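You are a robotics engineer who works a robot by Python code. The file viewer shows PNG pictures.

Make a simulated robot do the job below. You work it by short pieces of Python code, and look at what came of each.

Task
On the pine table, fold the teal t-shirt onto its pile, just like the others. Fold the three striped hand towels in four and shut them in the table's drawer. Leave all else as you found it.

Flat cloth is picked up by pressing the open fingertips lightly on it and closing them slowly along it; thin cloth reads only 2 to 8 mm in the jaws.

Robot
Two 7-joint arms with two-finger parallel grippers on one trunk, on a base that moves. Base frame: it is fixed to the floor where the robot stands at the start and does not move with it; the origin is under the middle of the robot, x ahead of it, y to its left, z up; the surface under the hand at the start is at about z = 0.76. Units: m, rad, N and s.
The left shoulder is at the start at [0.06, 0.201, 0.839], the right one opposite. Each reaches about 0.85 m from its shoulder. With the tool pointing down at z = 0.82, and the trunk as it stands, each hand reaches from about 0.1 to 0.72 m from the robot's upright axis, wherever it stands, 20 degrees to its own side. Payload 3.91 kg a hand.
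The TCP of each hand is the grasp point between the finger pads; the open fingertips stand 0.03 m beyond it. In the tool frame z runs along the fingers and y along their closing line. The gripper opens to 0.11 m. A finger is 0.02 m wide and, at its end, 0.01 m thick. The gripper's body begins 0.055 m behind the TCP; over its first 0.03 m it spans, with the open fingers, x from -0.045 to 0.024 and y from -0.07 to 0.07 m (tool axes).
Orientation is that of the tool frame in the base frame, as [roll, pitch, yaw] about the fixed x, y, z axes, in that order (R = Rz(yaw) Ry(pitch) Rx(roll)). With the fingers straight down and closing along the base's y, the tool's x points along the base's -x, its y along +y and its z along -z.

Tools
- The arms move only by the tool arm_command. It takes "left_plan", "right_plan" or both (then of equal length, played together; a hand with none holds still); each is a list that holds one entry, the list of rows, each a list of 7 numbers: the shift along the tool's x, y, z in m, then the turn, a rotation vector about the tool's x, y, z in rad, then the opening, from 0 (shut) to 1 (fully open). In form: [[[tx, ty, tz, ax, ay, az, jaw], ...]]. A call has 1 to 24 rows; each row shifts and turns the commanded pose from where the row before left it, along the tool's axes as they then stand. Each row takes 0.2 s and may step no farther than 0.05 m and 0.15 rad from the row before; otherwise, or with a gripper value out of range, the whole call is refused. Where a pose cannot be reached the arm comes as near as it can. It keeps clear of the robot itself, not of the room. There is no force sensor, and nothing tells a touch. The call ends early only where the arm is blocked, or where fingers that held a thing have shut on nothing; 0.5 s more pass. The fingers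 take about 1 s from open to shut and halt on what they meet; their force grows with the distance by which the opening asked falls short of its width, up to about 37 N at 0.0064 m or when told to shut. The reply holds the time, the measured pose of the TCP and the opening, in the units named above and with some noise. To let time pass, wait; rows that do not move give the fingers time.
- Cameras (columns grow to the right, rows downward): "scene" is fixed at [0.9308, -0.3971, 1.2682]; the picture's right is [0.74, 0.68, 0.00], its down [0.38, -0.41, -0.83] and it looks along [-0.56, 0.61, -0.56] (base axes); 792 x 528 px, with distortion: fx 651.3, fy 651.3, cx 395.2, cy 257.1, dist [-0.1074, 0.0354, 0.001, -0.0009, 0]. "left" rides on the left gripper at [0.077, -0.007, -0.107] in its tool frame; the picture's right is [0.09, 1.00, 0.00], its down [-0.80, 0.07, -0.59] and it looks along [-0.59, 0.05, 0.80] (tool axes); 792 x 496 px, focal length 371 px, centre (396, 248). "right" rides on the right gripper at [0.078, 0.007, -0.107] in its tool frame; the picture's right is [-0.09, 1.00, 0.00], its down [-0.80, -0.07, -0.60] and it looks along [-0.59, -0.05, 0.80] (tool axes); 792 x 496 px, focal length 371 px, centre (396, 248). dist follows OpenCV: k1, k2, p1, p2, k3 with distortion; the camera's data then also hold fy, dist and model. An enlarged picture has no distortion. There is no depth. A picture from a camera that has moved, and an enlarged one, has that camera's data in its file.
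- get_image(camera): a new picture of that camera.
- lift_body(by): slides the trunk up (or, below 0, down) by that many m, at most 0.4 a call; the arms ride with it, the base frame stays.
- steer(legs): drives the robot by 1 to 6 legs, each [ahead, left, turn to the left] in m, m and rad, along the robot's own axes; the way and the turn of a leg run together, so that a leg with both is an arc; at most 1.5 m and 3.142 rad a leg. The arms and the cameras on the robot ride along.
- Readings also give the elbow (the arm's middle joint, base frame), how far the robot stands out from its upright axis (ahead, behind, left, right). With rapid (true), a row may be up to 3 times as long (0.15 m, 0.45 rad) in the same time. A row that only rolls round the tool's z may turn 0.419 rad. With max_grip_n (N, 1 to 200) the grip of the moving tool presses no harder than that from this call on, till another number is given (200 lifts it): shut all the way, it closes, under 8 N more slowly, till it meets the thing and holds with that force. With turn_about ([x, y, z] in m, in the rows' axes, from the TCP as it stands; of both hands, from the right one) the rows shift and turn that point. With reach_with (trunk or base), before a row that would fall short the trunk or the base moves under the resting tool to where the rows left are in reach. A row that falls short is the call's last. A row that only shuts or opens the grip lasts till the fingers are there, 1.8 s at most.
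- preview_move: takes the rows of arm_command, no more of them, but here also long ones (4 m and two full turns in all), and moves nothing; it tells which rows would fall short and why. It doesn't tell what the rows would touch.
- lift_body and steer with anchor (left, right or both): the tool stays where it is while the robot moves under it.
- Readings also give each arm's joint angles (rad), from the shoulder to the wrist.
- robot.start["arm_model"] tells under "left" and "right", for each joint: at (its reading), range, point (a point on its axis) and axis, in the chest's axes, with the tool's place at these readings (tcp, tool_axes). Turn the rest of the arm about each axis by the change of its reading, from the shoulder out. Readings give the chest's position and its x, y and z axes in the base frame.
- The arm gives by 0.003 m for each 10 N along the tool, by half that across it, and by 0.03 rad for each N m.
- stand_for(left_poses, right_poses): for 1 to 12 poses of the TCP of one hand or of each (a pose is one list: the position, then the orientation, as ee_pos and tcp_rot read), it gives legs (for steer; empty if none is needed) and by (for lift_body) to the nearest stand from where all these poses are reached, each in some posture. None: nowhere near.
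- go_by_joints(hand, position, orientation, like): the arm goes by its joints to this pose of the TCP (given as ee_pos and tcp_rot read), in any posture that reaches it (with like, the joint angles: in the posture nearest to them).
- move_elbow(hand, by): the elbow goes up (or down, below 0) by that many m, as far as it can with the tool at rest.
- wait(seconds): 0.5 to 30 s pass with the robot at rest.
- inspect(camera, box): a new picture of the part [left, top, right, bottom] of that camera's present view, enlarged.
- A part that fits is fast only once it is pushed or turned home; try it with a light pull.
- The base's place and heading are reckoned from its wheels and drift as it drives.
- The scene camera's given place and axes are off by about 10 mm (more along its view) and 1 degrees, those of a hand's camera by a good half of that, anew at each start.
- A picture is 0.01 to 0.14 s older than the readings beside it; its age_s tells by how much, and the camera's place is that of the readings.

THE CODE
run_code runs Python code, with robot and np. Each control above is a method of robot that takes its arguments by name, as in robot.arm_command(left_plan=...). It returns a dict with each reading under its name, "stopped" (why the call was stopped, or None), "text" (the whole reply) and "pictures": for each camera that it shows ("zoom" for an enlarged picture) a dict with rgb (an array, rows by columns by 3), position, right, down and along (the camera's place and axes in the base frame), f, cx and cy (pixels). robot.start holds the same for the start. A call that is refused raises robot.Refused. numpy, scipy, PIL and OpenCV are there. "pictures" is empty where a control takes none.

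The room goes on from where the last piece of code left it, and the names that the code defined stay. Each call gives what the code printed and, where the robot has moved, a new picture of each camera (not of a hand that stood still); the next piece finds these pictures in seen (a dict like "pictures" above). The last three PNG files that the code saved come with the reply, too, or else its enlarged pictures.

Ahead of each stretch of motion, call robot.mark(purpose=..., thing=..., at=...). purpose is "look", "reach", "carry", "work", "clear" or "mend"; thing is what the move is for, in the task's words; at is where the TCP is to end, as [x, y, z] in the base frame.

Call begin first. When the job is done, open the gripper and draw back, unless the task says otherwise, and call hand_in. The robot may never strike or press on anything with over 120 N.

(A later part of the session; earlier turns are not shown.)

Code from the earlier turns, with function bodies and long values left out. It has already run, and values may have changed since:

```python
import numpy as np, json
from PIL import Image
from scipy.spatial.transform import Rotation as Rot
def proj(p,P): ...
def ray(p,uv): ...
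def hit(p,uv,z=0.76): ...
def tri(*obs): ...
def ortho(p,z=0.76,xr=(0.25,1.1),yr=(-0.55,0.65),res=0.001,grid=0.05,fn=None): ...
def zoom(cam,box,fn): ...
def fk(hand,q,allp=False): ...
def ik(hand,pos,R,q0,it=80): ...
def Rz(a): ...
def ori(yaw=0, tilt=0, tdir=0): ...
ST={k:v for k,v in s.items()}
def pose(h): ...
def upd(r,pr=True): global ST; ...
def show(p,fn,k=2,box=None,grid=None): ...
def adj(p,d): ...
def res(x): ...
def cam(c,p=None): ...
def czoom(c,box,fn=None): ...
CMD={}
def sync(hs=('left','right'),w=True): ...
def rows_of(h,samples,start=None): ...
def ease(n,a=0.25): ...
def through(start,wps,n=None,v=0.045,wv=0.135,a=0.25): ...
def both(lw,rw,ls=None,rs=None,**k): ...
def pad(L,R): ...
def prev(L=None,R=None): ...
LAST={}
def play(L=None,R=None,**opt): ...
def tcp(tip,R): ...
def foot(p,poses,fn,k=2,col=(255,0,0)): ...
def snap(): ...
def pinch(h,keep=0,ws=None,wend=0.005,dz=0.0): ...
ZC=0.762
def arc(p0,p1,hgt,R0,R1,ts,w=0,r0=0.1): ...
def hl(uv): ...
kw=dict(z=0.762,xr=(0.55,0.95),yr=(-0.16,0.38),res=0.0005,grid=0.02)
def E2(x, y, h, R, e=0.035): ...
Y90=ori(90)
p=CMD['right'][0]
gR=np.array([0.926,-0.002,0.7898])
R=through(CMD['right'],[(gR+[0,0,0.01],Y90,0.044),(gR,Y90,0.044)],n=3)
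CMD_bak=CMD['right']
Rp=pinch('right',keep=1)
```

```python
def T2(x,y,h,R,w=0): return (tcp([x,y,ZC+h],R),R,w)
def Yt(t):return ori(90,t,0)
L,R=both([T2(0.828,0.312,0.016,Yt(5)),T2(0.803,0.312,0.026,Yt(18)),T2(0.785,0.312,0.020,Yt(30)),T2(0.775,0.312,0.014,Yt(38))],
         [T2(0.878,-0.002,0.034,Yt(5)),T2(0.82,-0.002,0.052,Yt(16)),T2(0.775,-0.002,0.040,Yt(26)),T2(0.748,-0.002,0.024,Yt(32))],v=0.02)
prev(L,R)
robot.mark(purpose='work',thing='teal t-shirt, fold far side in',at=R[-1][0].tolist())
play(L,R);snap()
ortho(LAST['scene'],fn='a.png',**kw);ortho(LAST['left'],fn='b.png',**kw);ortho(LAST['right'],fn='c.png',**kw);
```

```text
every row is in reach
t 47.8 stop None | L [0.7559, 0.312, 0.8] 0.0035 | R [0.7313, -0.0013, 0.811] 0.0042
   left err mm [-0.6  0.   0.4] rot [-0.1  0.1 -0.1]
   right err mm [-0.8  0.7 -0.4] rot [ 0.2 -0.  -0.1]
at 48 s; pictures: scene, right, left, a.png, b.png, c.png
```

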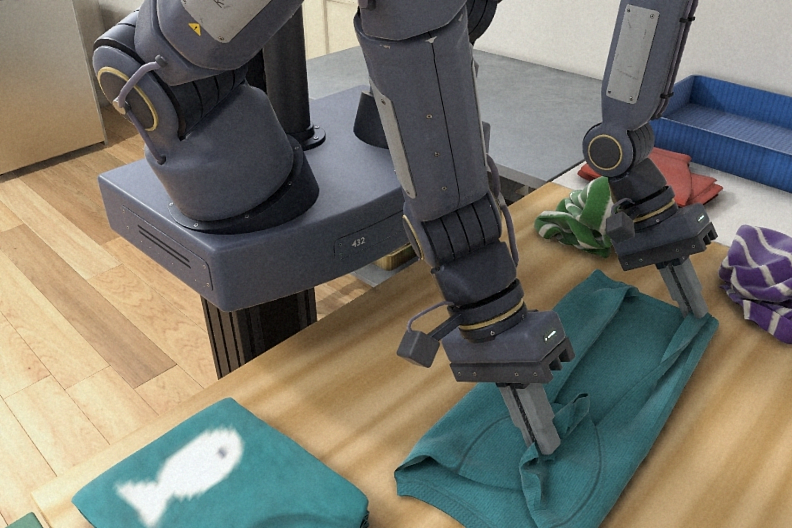

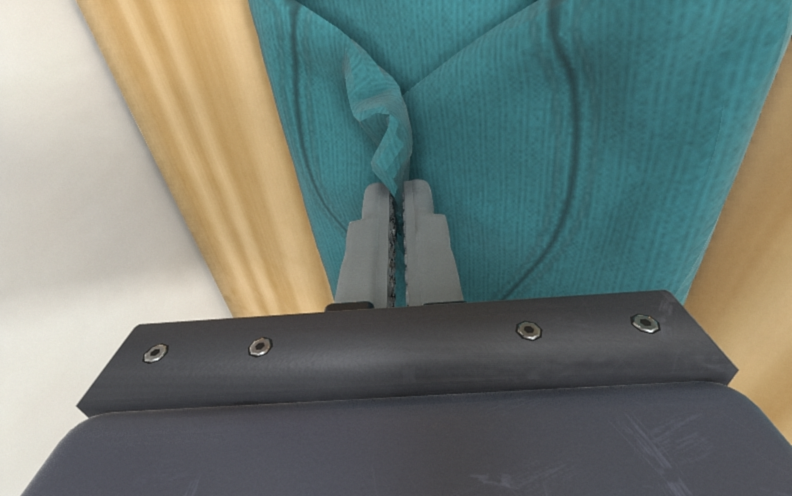

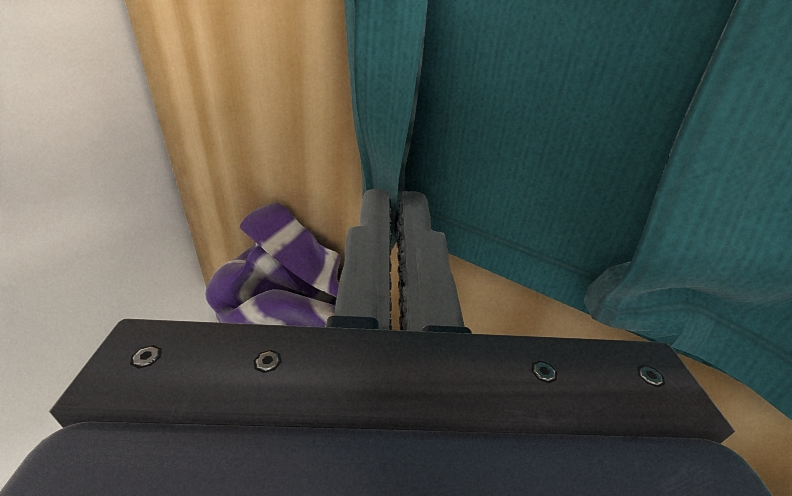

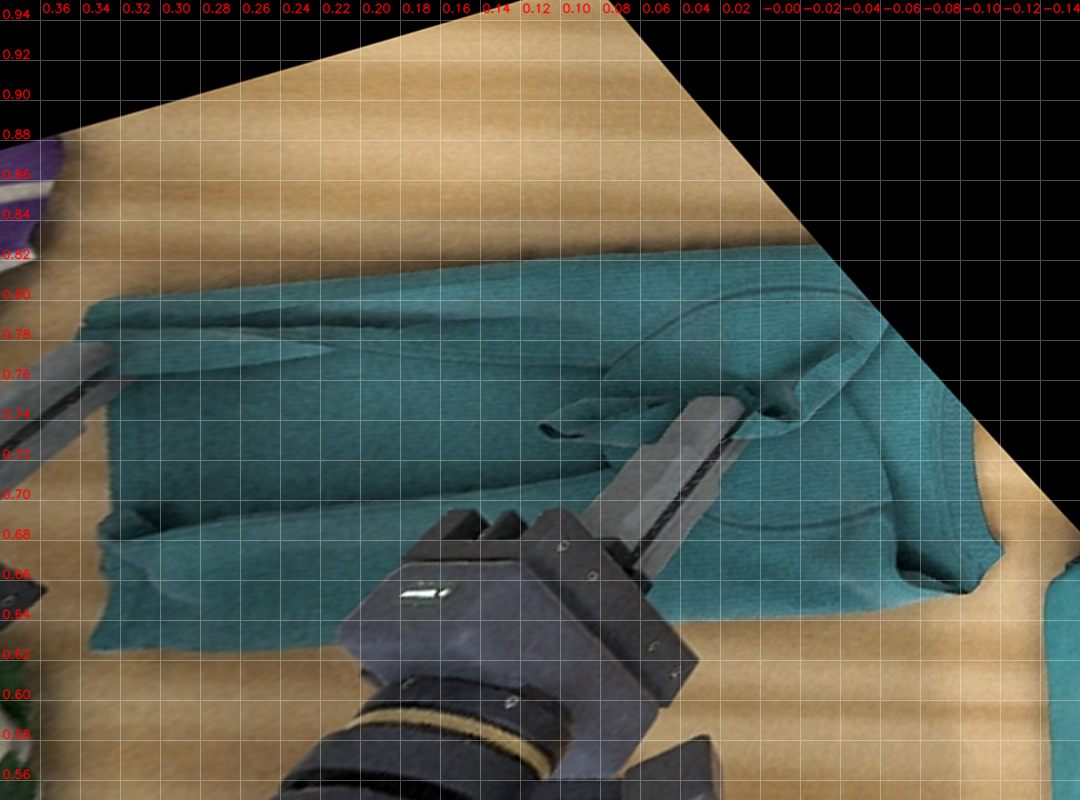

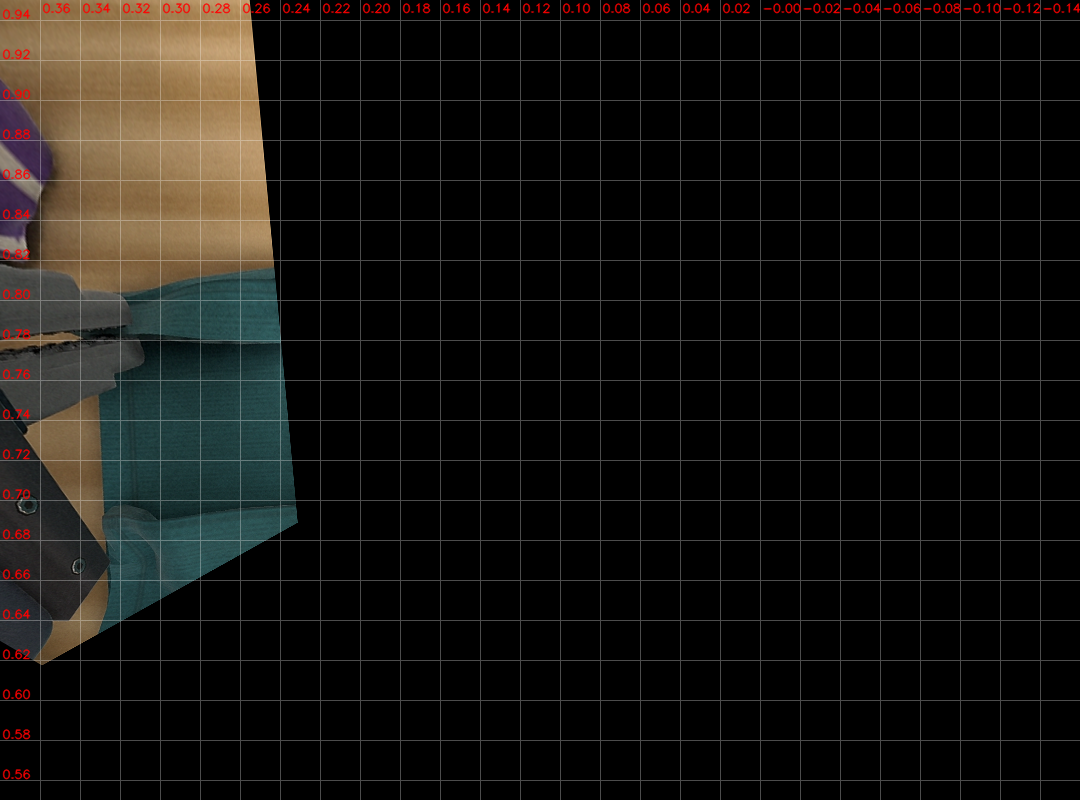

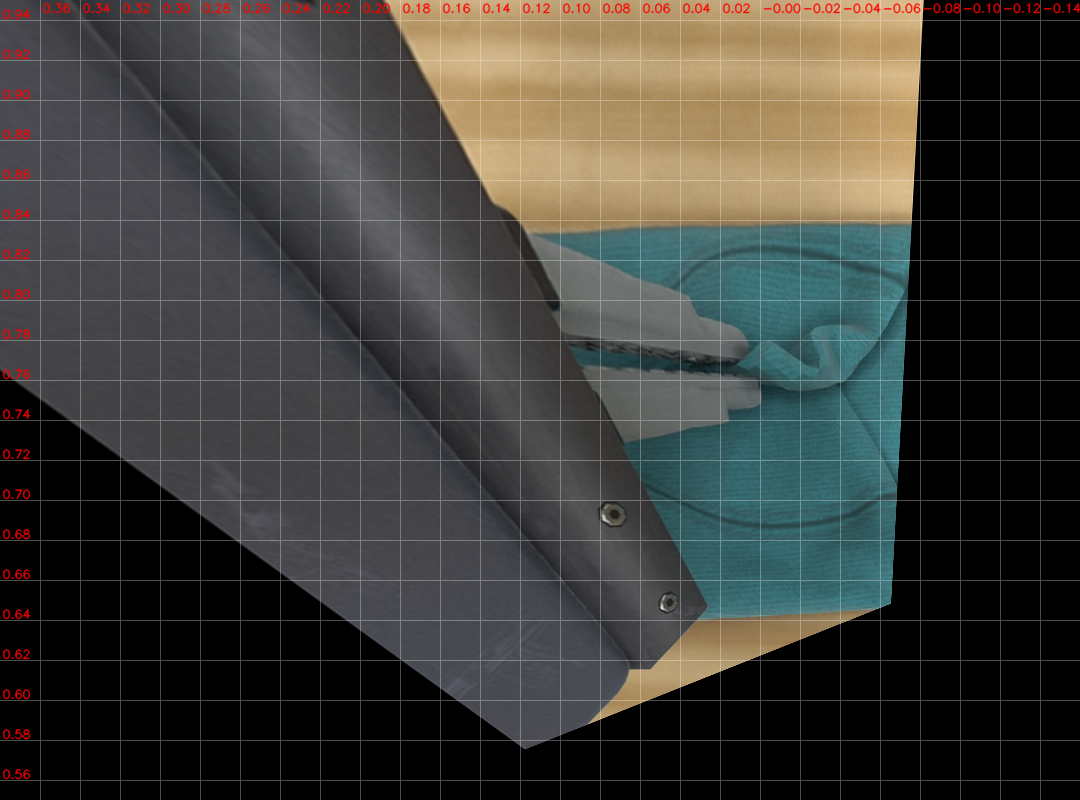

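```python
L,R=both([T2(0.768,0.312,0.013,Yt(42))],[T2(0.728,-0.002,0.020,Yt(34))],n=2)
L+=[(L[-1][0],L[-1][1],0.02)];R+=[(R[-1][0],R[-1][1],0.02)]
play(L,R)
robot.mark(purpose='clear',thing='teal t-shirt, far side',at=[0.73,0.0,0.86])
L,R=both([T2(0.748,0.312,0.028,Yt(38),0.022),T2(0.76,0.305,0.07,Yt(15),0.022)],[T2(0.708,-0.002,0.04,Yt(28),0.022),T2(0.735,-0.002,0.075,Yt(10),0.022)],v=0.03)
play(L,R);snap()
ortho(LAST['scene'],fn='a.png',**kw);czoom('scene',[480,360,680,520],'b.png');czoom('scene',[600,260,760,380],'c.png');
```

```text
t 49.9 stop None | L [0.7472, 0.3118, 0.7978] 0.0191 | R [0.7111, -0.0018, 0.8072] 0.0202
   left err mm [-0.7 -0.2  0.5] rot [-0.2 -0.1 -0.1]
   right err mm [-0.1  0.2  0.3] rot [-0.1 -0.  -0. ]
t 52.4 stop None | L [0.7514, 0.3054, 0.8607] 0.0221 | R [0.7285, -0.002, 0.8658] 0.0232
   left err mm [-0.8  0.4 -0.3] rot [-0.3  0.  -0.1]
   right err mm [-1.3  0.  -0.7] rot [ 0.1 -0.1 -0. ]
at 52 s; pictures: scene, right, left, a.png, b.png, c.png
```

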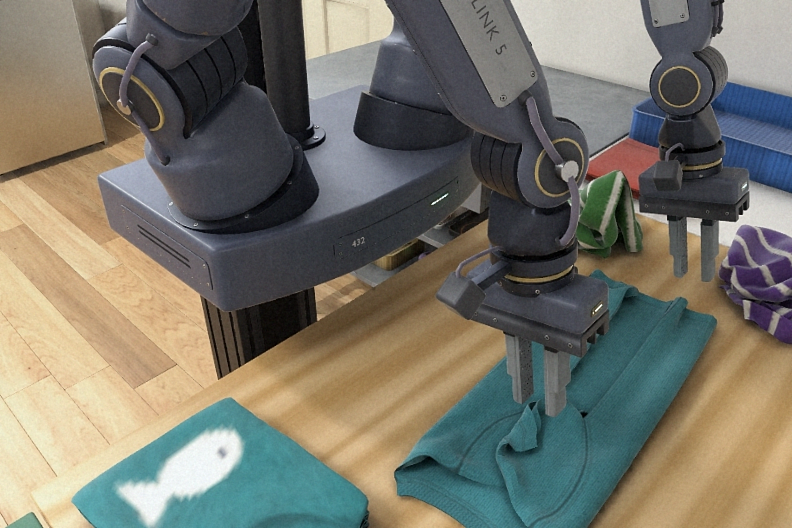

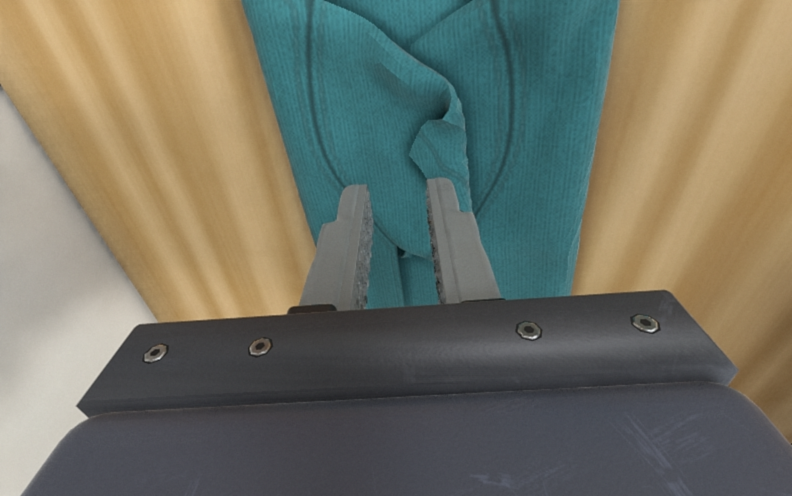

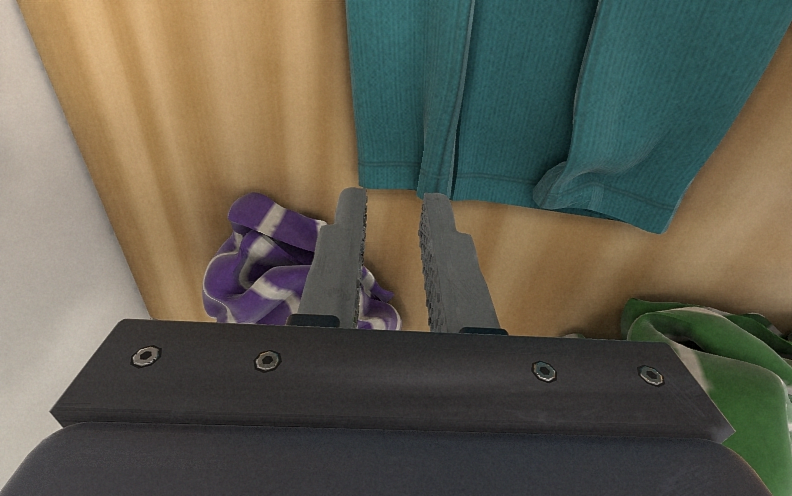

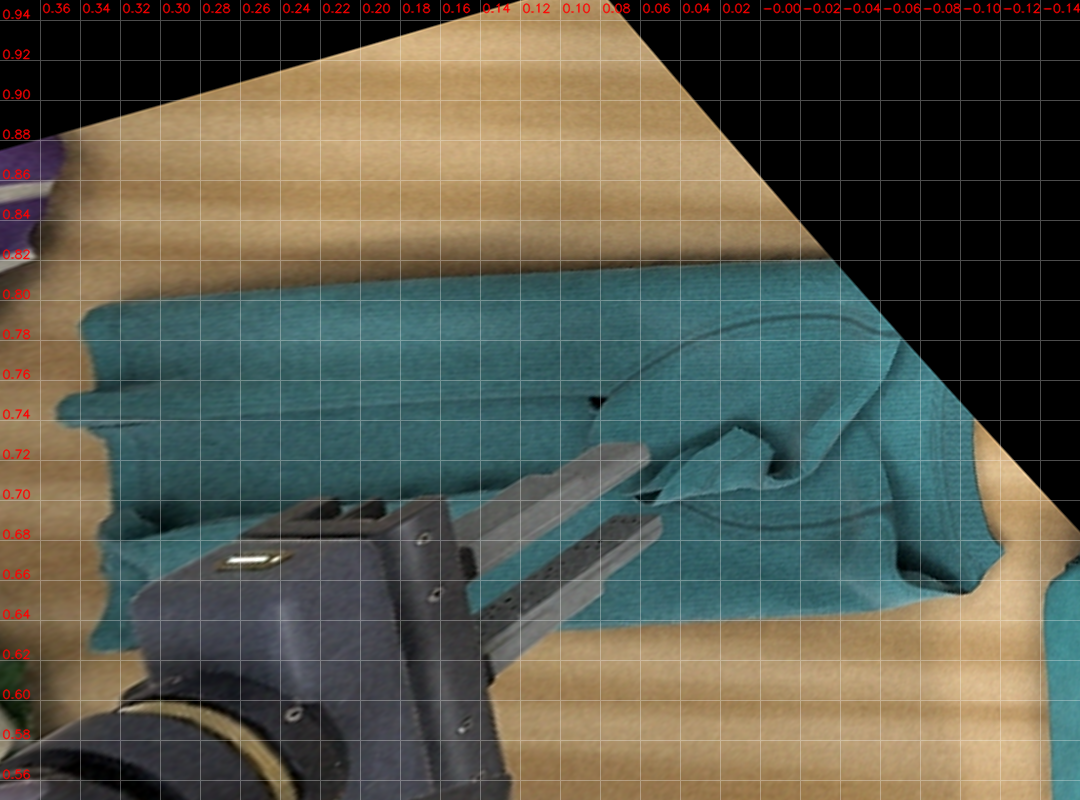

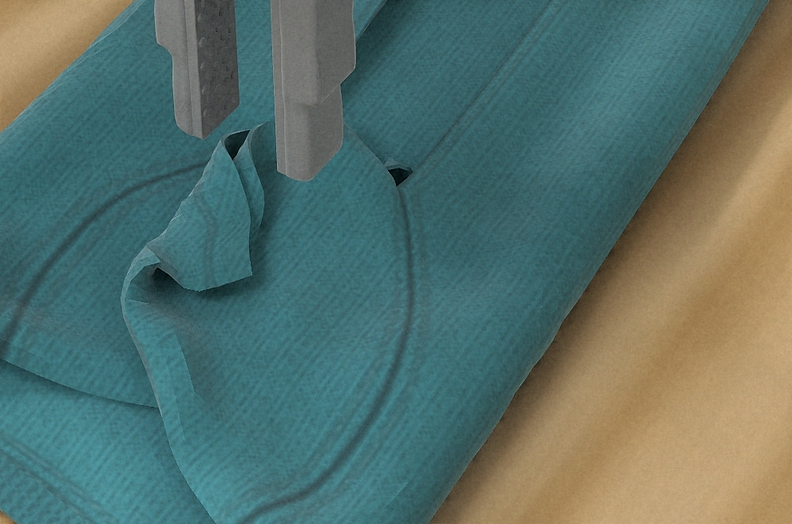

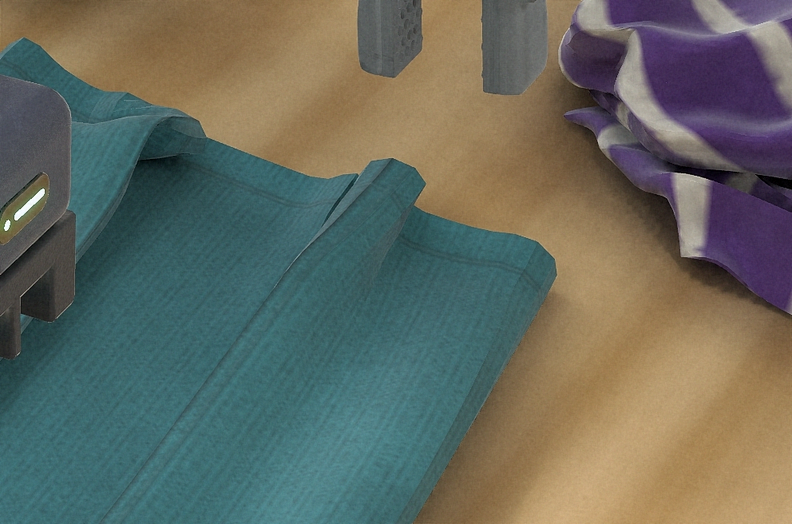

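```python
zb=czoom('scene',[480,360,680,520]);zr=czoom('right',[330,60,530,220],'a.png');zc=czoom('scene',[600,260,760,380]);zl=czoom('left',[340,100,500,220],'b.png')
print('tip',tri((zb,(198,291)),(LAST['right'],(424,121))),tri((zb,(251,276)),(LAST['right'],(410,151))))
print('armpit',tri((zb,(397,186)),(LAST['right'],(399,247))))
print('hem',tri((zc,(425,183)),(LAST['left'],(417,191))))
```

```text
tip (array([ 0.732 , -0.014 ,  0.7722]), [0.0014, 0.0014]) (array([0.7406, 0.0028, 0.7713]), [0.0011, 0.0011])
armpit (array([0.7531, 0.0738, 0.7653]), [0.0007, 0.0007])
hem (array([0.7587, 0.3225, 0.7776]), [0.0005, 0.0005])
at 52 s; pictures: a.png, b.png
```

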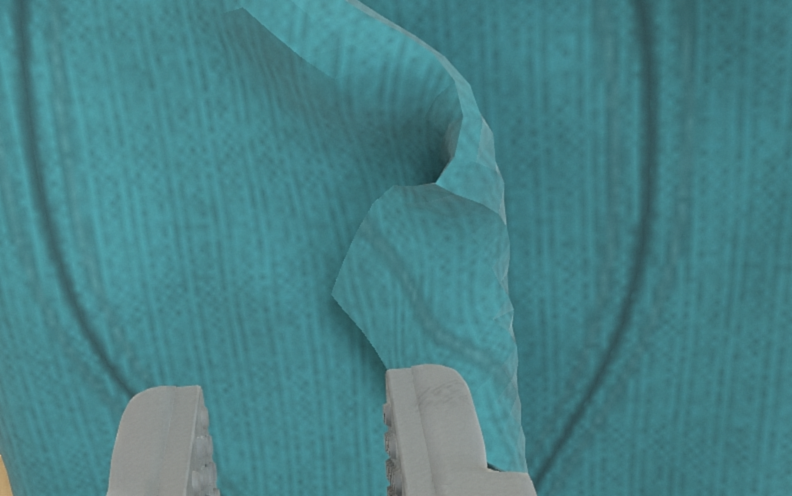

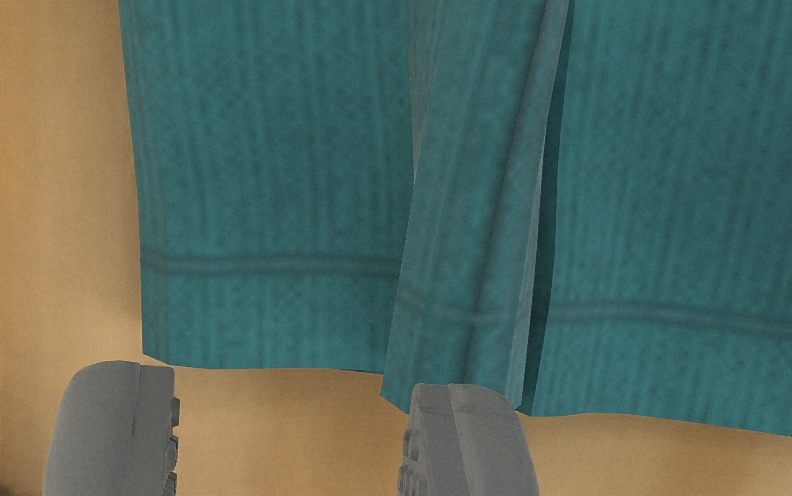

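```python
def Tz(x,y,z,R,w=0): return (tcp([x,y,z],R),R,w)
Ya=ori(80)
L1,R1=both([Tz(0.781,0.314,0.795,Y90,0.0),Tz(0.779,0.314,0.773,Y90,0.0)],[Tz(0.772,0.002,0.797,Ya,0.0),Tz(0.768,0.003,0.7735,Ya,0.0)],v=0.025)
L2,R2=both([Tz(0.755,0.314,0.7725,Y90),Tz(0.728,0.314,0.772,Y90),Tz(0.72,0.314,0.785,Y90)],[Tz(0.72,0.005,0.773,Ya),Tz(0.665,0.008,0.774,Ya),Tz(0.648,0.008,0.79,Ya)],L1[-1],R1[-1],v=0.022,a=0.1)
L3,R3=both([Tz(0.735,0.33,0.86,ori(100),0.02)],[Tz(0.65,0.03,0.87,ori(60),0.02)],L2[-1],R2[-1])
prev(L1+L2+L3,R1+R2+R3)
robot.mark(purpose='work',thing='teal t-shirt, smooth far sleeve and hem',at=R2[-1][0].tolist())
play(L1+L2+L3,R1+R2+R3);snap()
ortho(LAST['scene'],fn='a.png',**kw);
```

```text
every row is in reach
t 55.7 stop None | L [0.734, 0.33, 0.8899] 0.0199 | R [0.6488, 0.0307, 0.899] 0.0197
   left err mm [-1.   0.  -0.1] rot [-0.2  0.1  0.1]
   right err mm [-1.2  0.7 -1. ] rot [-0.1 -0.2 -0.2]
at 56 s; pictures: scene, right, left, a.png
```

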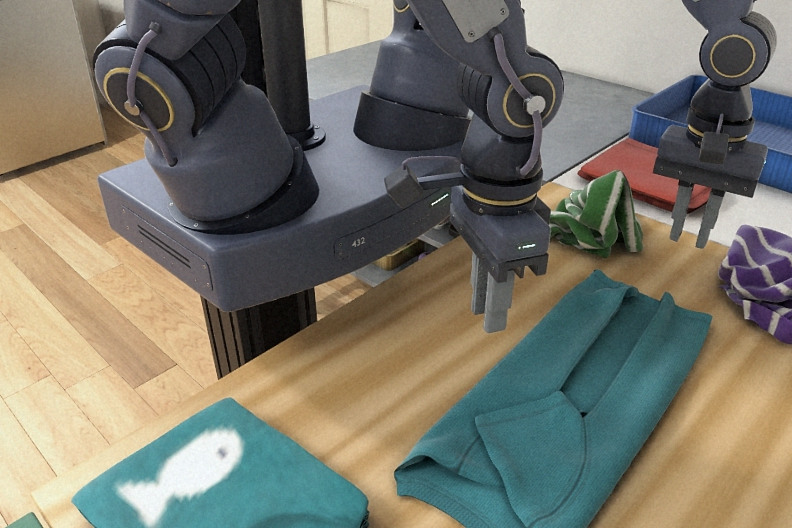

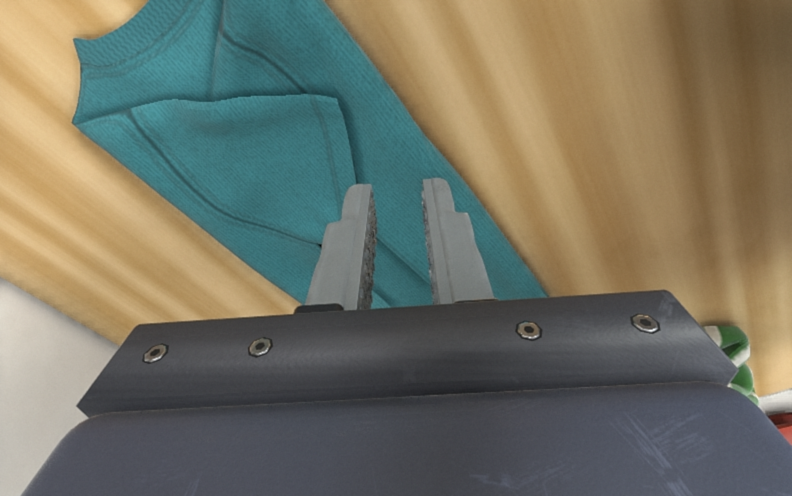

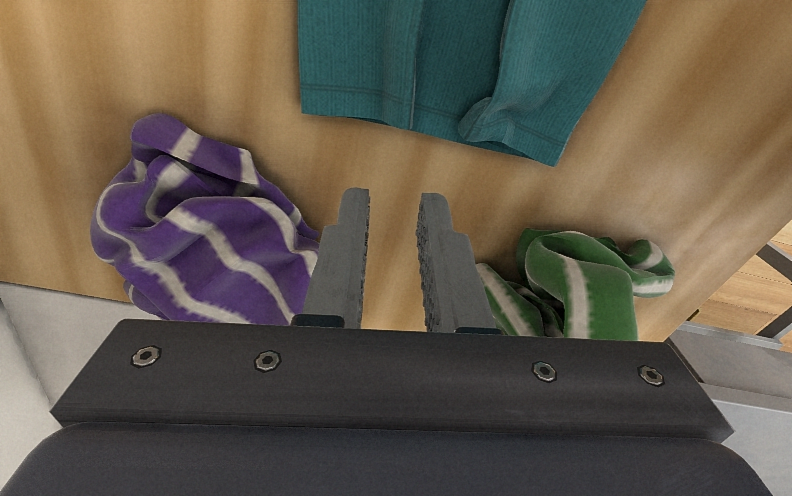

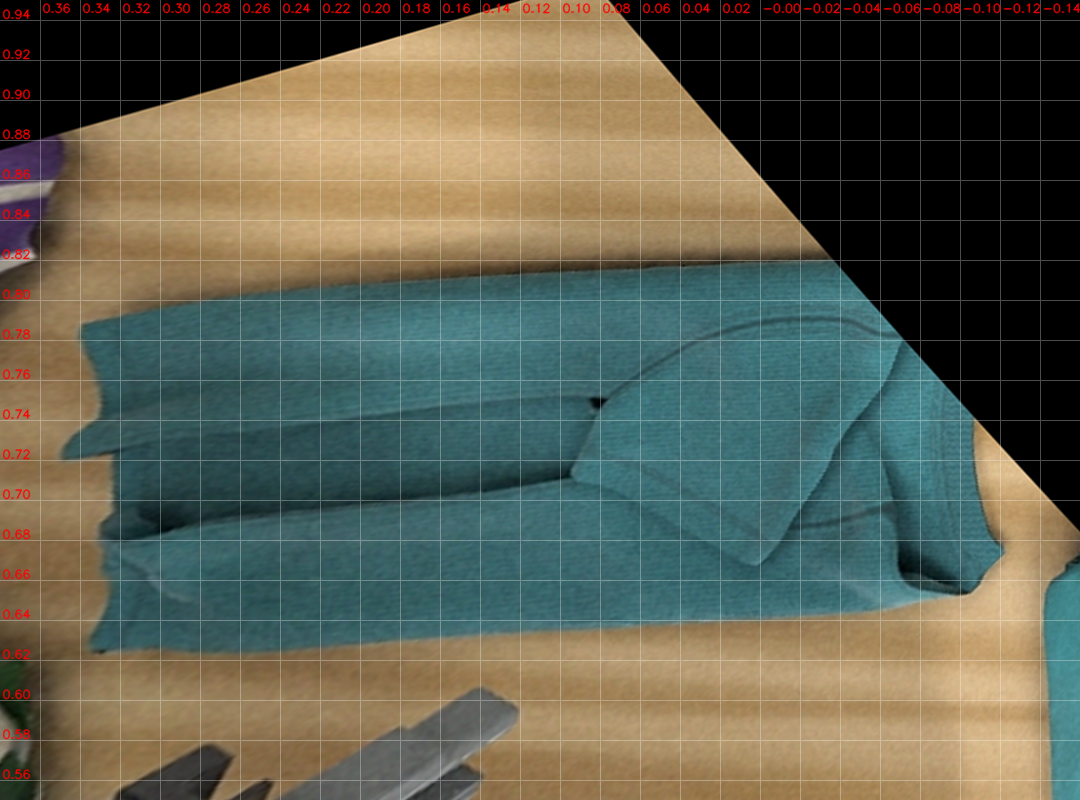

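```python
PF=dict(LAST)
k2=dict(z=0.765,xr=(0.58,0.88),yr=(-0.16,0.40),res=0.0005,grid=0.02)
a=ortho(LAST['left'],**k2);b=ortho(LAST['right'],**k2)
Image.fromarray(np.vstack([a,b])).save('a.png')
print(ST['left_joint angles'],ST['right_joint angles'])
def lean(R,t,tdir): return Rot.from_rotvec(Rz(tdir)@np.array([0,-1.,0])*np.radians(t)).as_matrix()@R
RFar=ori(180,-8,0);RNear=ori(0,8,0)
print(RFar[:,2],RNear[:,2])
L1,R1=both([Tz(0.77,0.305,0.83,RFar,0.045),Tz(0.772,0.30,0.766,RFar,0.045)],[Tz(0.64,0.25,0.85,RNear,0.045),Tz(0.645,0.30,0.766,RNear,0.045)])
L2,R2=both([Tz(0.78,0.15,0.83,lean(RFar,15,90)),Tz(0.795,-0.06,0.79,lean(RFar,35,90))],[Tz(0.652,0.15,0.83,lean(RNear,15,90)),Tz(0.668,-0.06,0.79,lean(RNear,35,90))],L1[-1],R1[-1])
prev(L1+L2,R1+R2)
```

```text
[-0.398, 0.74, -0.614, 1.922, 0.101, 0.553, 1.588] [-0.398, 0.696, 0.019, 2.131, -0.668, 0.559, -0.021]
[-0.1392  0.     -0.9903] [ 0.1392  0.     -0.9903]
left hand would fall short: row 14, 15, 16, 17, 18, 19, 20, 21, 22, 23, 24 (row 14: the arm would meet the other arm; short by 0.011 m and 0.017 rad; no clear posture reaches the last pose from here; it does with the base 0.0 m ahead and -0.2 to the left; with reach_with the robot looks for a place from which the rows are in reach)
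at 56 s; pictures: scene, a.png
```

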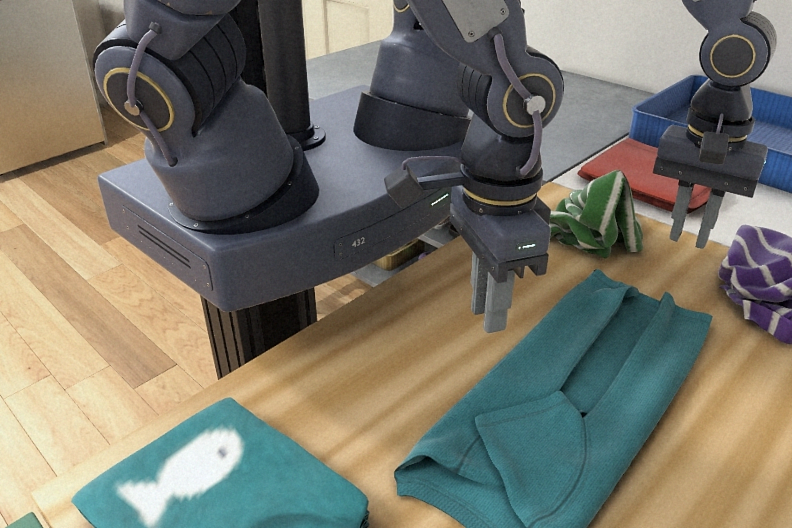

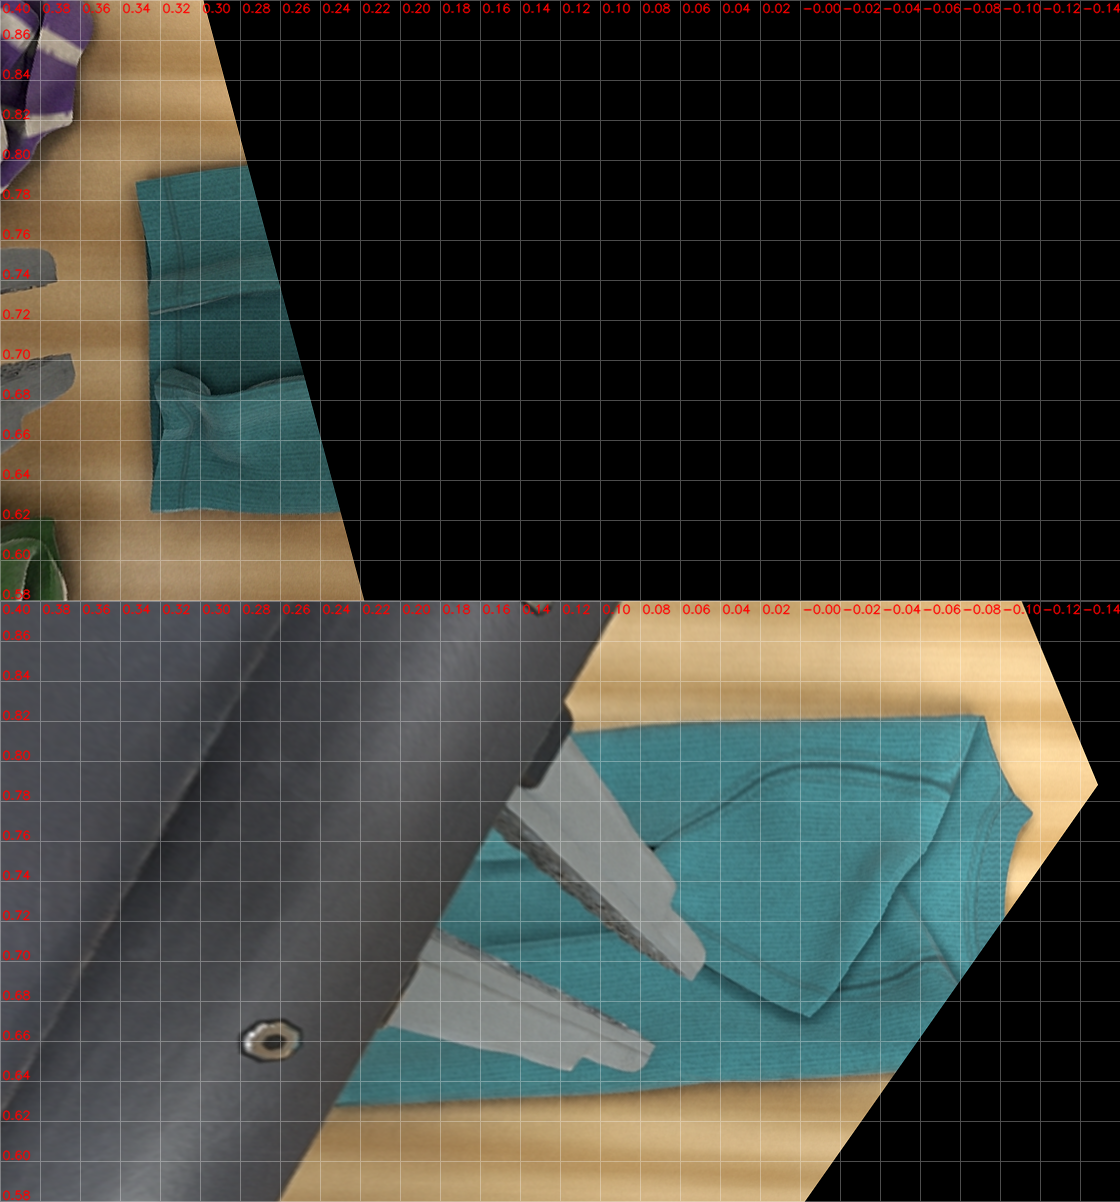

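```python
def prevq(L=None,R=None):
    L,R=pad(L,R);kw={}
    for h,S in(('left',L),('right',R)):
        if S: kw[h+'_plan']=[rows_of(h,S)]
    return robot.preview_move(**kw)['text']
for ln,ln2,yw in((8,8,170),(15,15,170),(22,15,170),(15,25,170),(25,25,170)):
    RFar=ori(yw,-ln,0);RNear=ori(0,ln2,0)
    L=[Tz(0.78,0.305,0.83,ori(135,-ln,0),0.045),Tz(0.774,0.30,0.80,RFar,0.045),Tz(0.774,0.30,0.766,RFar,0.045),Tz(0.78,0.22,0.82,lean(RFar,8,90)),Tz(0.78,0.12,0.83,lean(RFar,15,90)),Tz(0.79,0.02,0.82,lean(RFar,25,90)),Tz(0.795,-0.06,0.79,lean(RFar,30,90))]
    R=[Tz(0.64,0.15,0.85,ori(20,ln2,0),0.045),Tz(0.64,0.30,0.80,RNear,0.045),Tz(0.64,0.30,0.766,RNear,0.045),Tz(0.646,0.22,0.82,lean(RNear,8,90)),Tz(0.65,0.12,0.83,lean(RNear,15,90)),Tz(0.656,0.02,0.82,lean(RNear,25,90)),Tz(0.661,-0.06,0.79,lean(RNear,30,90))]
    print(ln,ln2,yw,prevq(L,R))
```

```text
8 8 170 left hand would fall short: row 4, 5, 6, 7 (row 4: the arm would meet the other arm; short by 0.026 m and 0.035 rad; no clear posture reaches the last pose from here; it does with the base 0.0 m ahead and -0.1 to the left and the trunk moved by -0.15; with reach_with the robot looks for a place from which the rows are in reach)
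15 15 170 left hand would fall short: row 3, 4, 5, 6, 7 (row 3: the arm would meet the other arm; short by 0.027 m and 0.0 rad; no clear posture reaches the last pose from here; it does with the base 0.071 m ahead and -0.071 to the left and the trunk moved by -0.15; it does with the tool turned by [-0.419, -0.314, -0.052] rad about the base axes; with reach_with the robot looks for a place from which the rows are in reach)
22 15 170 left hand would fall short: row 4, 5, 6, 7 (row 4: the arm would meet the other arm; short by 0.04 m and 0.052 rad; no clear posture reaches the last pose from here; it does with the base 0.0 m ahead and -0.2 to the left; with reach_with the robot looks for a place from which the rows are in reach)
15 25 170 left hand would fall short: row 4, 5, 6, 7 (row 4: the arm would meet the other arm; short by 0.037 m and 0.052 rad; no clear posture reaches the last pose from here; it does with the base 0.071 m ahead and -0.071 to the left and the trunk moved by -0.15; it does with the tool turned by [-0.419, -0.314, -0.052] rad about the base axes; with reach_with the robot looks for a place from which the rows are in reach)
right hand would fall short: row 2, 3, 4 (row 2: the arm would meet the robot's body; short by 0.116 m and 0.262 rad; another posture of the arm reaches the last pose; with reach_with the robot looks for a place from which the rows are in reach)
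25 25 170 left hand would fall short: row 4, 5, 6, 7 (row 4: the arm would meet the other arm; short by 0.036 m and 0.052 rad; no clear posture reaches the last pose from here; it does with the base 0.0 m ahead and -0.2 to the left and the trunk moved by -0.15; with reach_with the robot looks for a place from which the rows are in reach)
right hand would fall short: row 2, 3, 4 (row 2: the arm would meet the robot's body; short by 0.116 m and 0.262 rad; another posture of the arm reaches the last pose; with reach_with the robot looks for a place from which the rows are in reach)
at 56 s; pictures: scene
```

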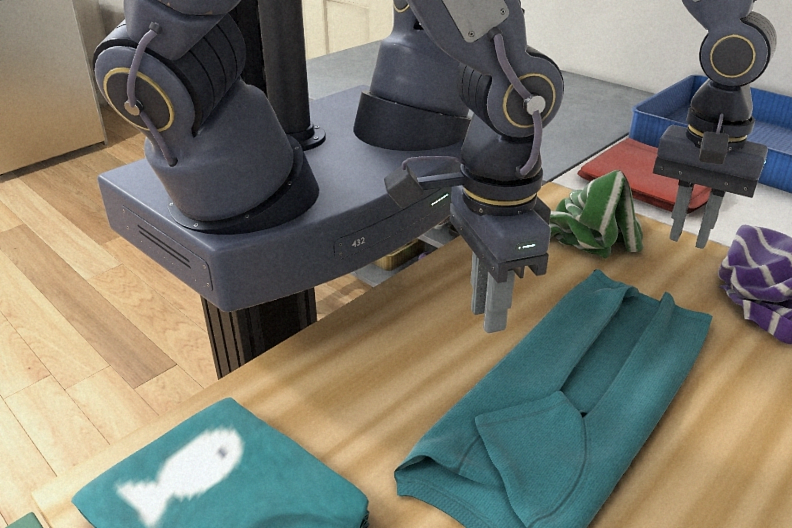

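```python
RFar=ori(170,-8,0);RNear=ori(0,8,0)
L=[Tz(0.78,0.305,0.83,ori(135,-8,0),0.045),Tz(0.774,0.30,0.80,RFar,0.045),Tz(0.774,0.30,0.766,RFar,0.045),Tz(0.78,0.22,0.82,lean(RFar,8,90)),Tz(0.78,0.12,0.83,lean(RFar,15,90)),Tz(0.79,0.02,0.82,lean(RFar,25,90)),Tz(0.795,-0.06,0.79,lean(RFar,30,90))]
print('left only',prevq(L,None))
print('right away',prevq(L,[Tz(0.62,-0.3,0.9,ori(30))]*7))
print('right away late',prevq(L,[Tz(0.64,0.15,0.85,ori(20)),Tz(0.64,0.30,0.80,RNear)]+[Tz(0.64,0.30,0.766,RNear)]+[Tz(0.64,0.0,0.85,RNear)]+[Tz(0.62,-0.3,0.9,ori(0))]*3))
```

```text
left only left hand would fall short: row 5, 6, 7 (row 5: the arm would meet the other arm; short by 0.035 m and 0.035 rad; no clear posture reaches the last pose from here; it does with the base 0.0 m ahead and -0.1 to the left and the trunk moved by -0.15; with reach_with the robot looks for a place from which the rows are in reach)
right away left hand would fall short: row 6, 7 (row 6: joint 2, 7 at its end (1 is at the shoulder); short by 0.052 m and 0.087 rad; no clear posture reaches the last pose from here; it does with the base 0.0 m ahead and -0.1 to the left and the trunk moved by -0.15; with reach_with the robot looks for a place from which the rows are in reach)
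right away late left hand would fall short: row 6, 7 (row 6: joint 2, 7 at its end (1 is at the shoulder); short by 0.052 m and 0.087 rad; no clear posture reaches the last pose from here; it does with the base 0.0 m ahead and -0.1 to the left and the trunk moved by -0.15; with reach_with the robot looks for a place from which the rows are in reach)
at 56 s; pictures: scene
```

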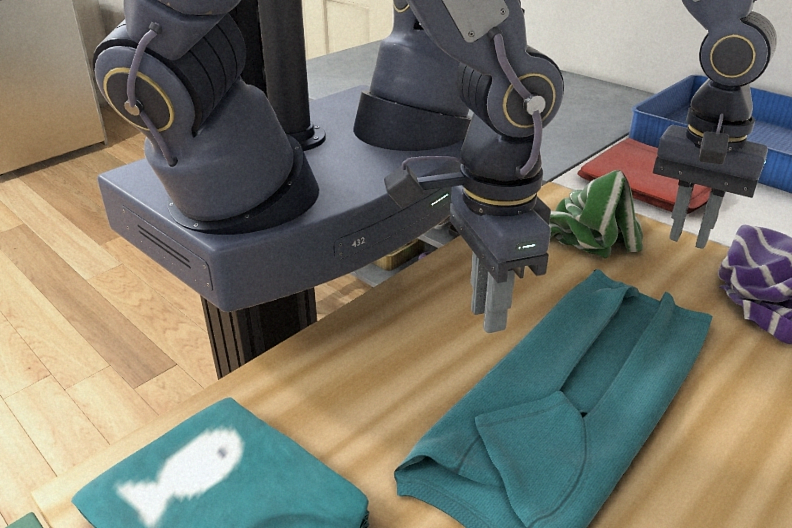

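```python
c0=np.array([0.7235,0.112,0.793]);Ra=ori(93)
L1,R1=both([([0.725,0.15,0.86],Ra,0.095),(c0+[0,0,0.02],Ra,0.095),(c0,Ra,0.095)],[([0.70,-0.16,0.93],ori(85),0.05)])
L1[-1:]=[(c0+[0,0,0.004],Ra,0.095),(c0,Ra,0.095)]
L2=through(L1[-1],[([0.712,0.105,0.793],ori(0),0.095)],wv=0.13)
prev(L1+L2,R1)
robot.mark(purpose='reach',thing='teal t-shirt, middle of the strip',at=c0.tolist())
play(L1,R1);snap();
```

```text
every row is in reach
t 58.5 stop None | L [0.7232, 0.1105, 0.7946] 0.0952 | R [0.6989, -0.1596, 0.9292] 0.0508
   left err mm [-0.3 -1.5  1.6] rot [ 0.  -0.2  0. ]
   right err mm [-1.1  0.4 -0.8] rot [-0.  -0.3  0. ]
at 59 s; pictures: scene, right, left
```

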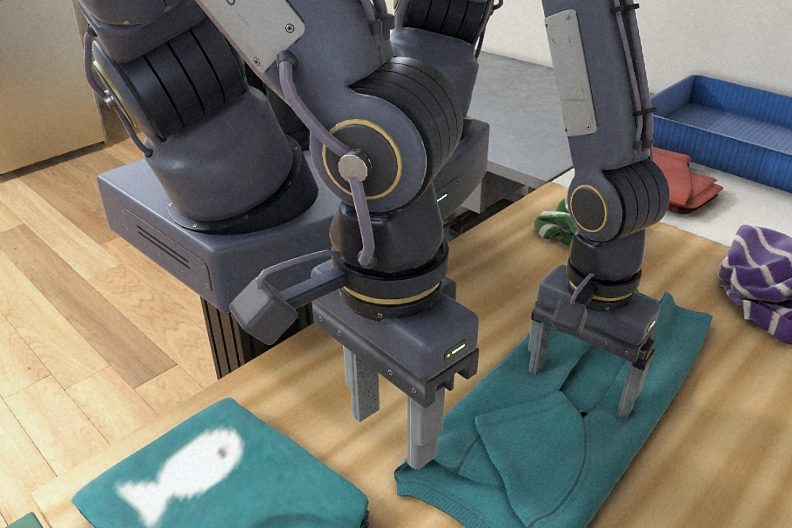

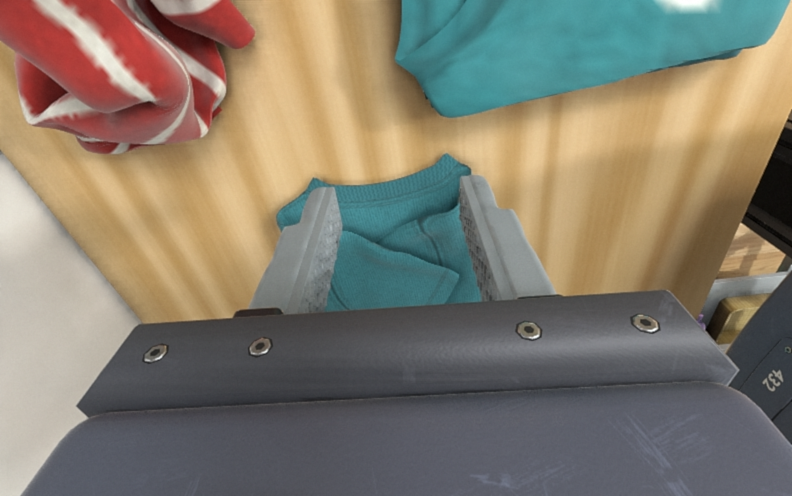

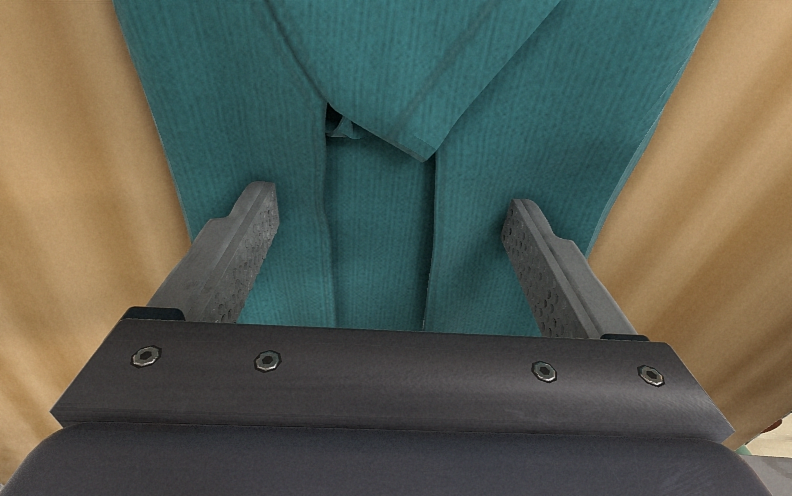

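```python
robot.mark(purpose='work',thing='teal t-shirt, turn it on the table',at=L2[-1][0].tolist())
print(len(L2))
play(L2[:6],None);snap();
```

```text
15
t 60.1 stop None | L [0.7187, 0.107, 0.7945] 0.0952 | R [0.6989, -0.1595, 0.9292] 0.0508
   left err mm [-0.4 -2.3  1.5] rot [-0.2  0.   0.6]
at 60 s; pictures: scene, left
```

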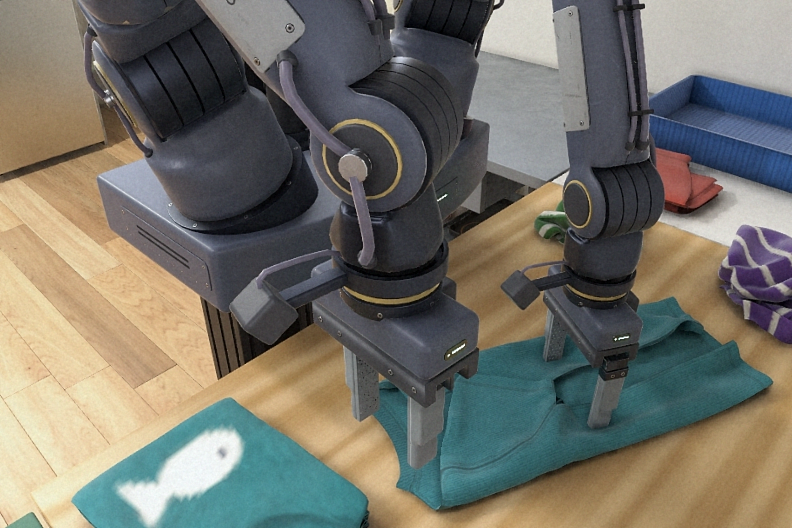

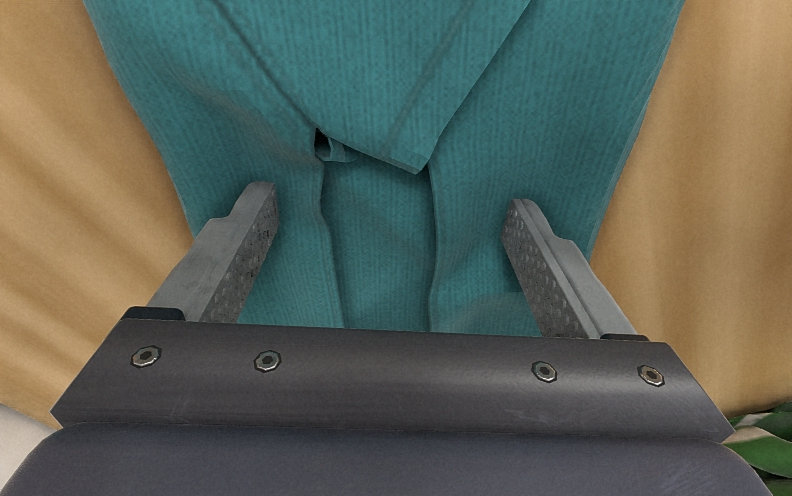

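```python
L=through(CMD['left'],[([0.712,0.105,0.793],ori(-8),0.095)],wv=0.12)
play(L,None);snap();
k3=dict(z=0.765,xr=(0.44,1.0),yr=(-0.16,0.36),res=0.0006,grid=0.02)
ortho(LAST['scene'],fn='a.png',**k3);
```

```text
t 62.8 stop None | L [0.7115, 0.103, 0.7945] 0.0952 | R [0.6992, -0.1595, 0.9295] 0.0508
   left err mm [-0.5 -2.   1.5] rot [-0.1  0.2  0.7]
at 63 s; pictures: scene, left, a.png
```

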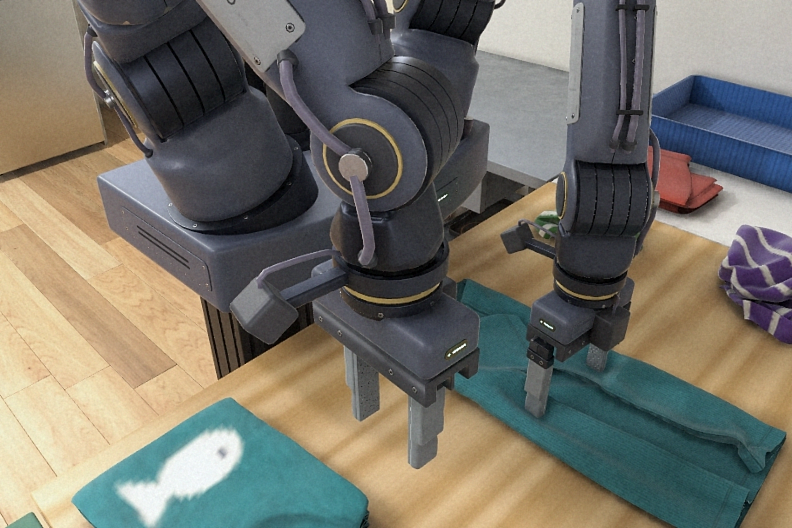

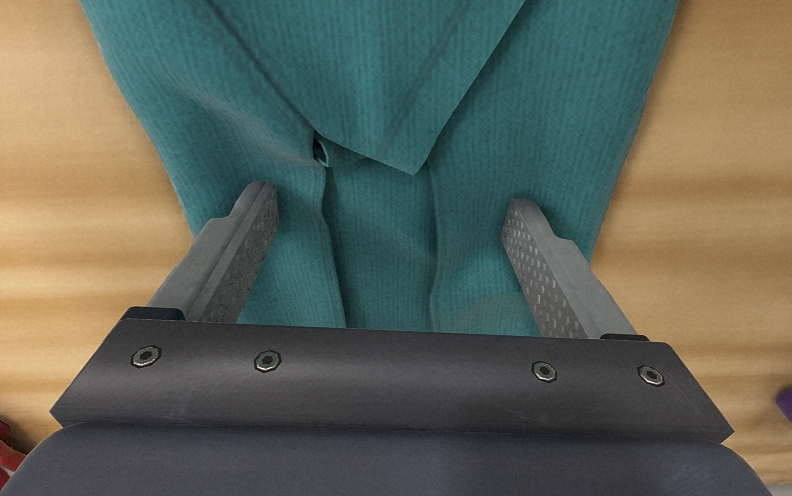

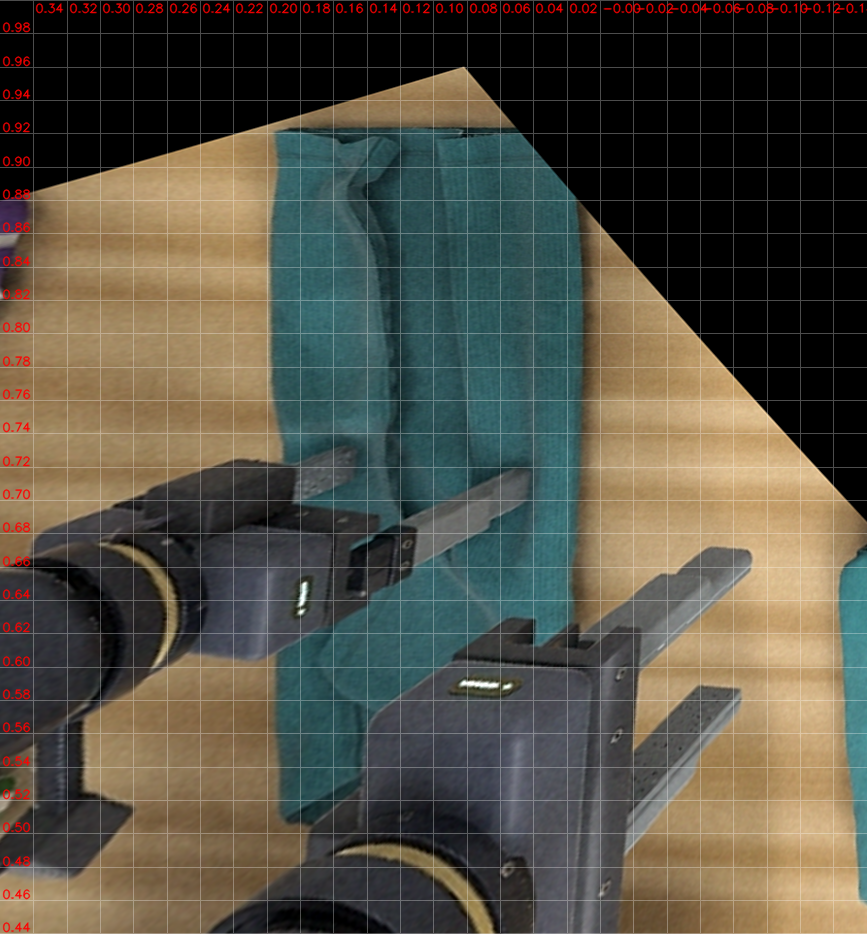

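```python
RLh=ori(-90,8,-90);RRh=ori(90,8,90)
L,R=both([([0.712,0.105,0.805],ori(-4),0.095),([0.76,0.16,0.87],ori(-35),0.07),Tz(0.892,0.168,0.80,RLh,0.046)],[([0.78,-0.10,0.92],ori(88),0.05),([0.86,-0.02,0.87],ori(90,5,90),0.046),Tz(0.892,0.040,0.80,RRh,0.046)])
print(prevq(L,R))
def Lh(t):return lean(RLh,t,0)
def Rh(t):return lean(RRh,t,0)
print(prevq([L[len(L)//2],L[-1],Tz(0.87,0.168,0.765,RLh),Tz(0.82,0.168,0.81,Lh(10)),Tz(0.75,0.168,0.81,Lh(25))],[R[len(L)//2],R[-1],Tz(0.87,0.04,0.765,RRh),Tz(0.82,0.04,0.81,Rh(10)),Tz(0.75,0.04,0.81,Rh(25))]))
```

```text
every row is in reach
every row is in reach
at 63 s; pictures: scene
```

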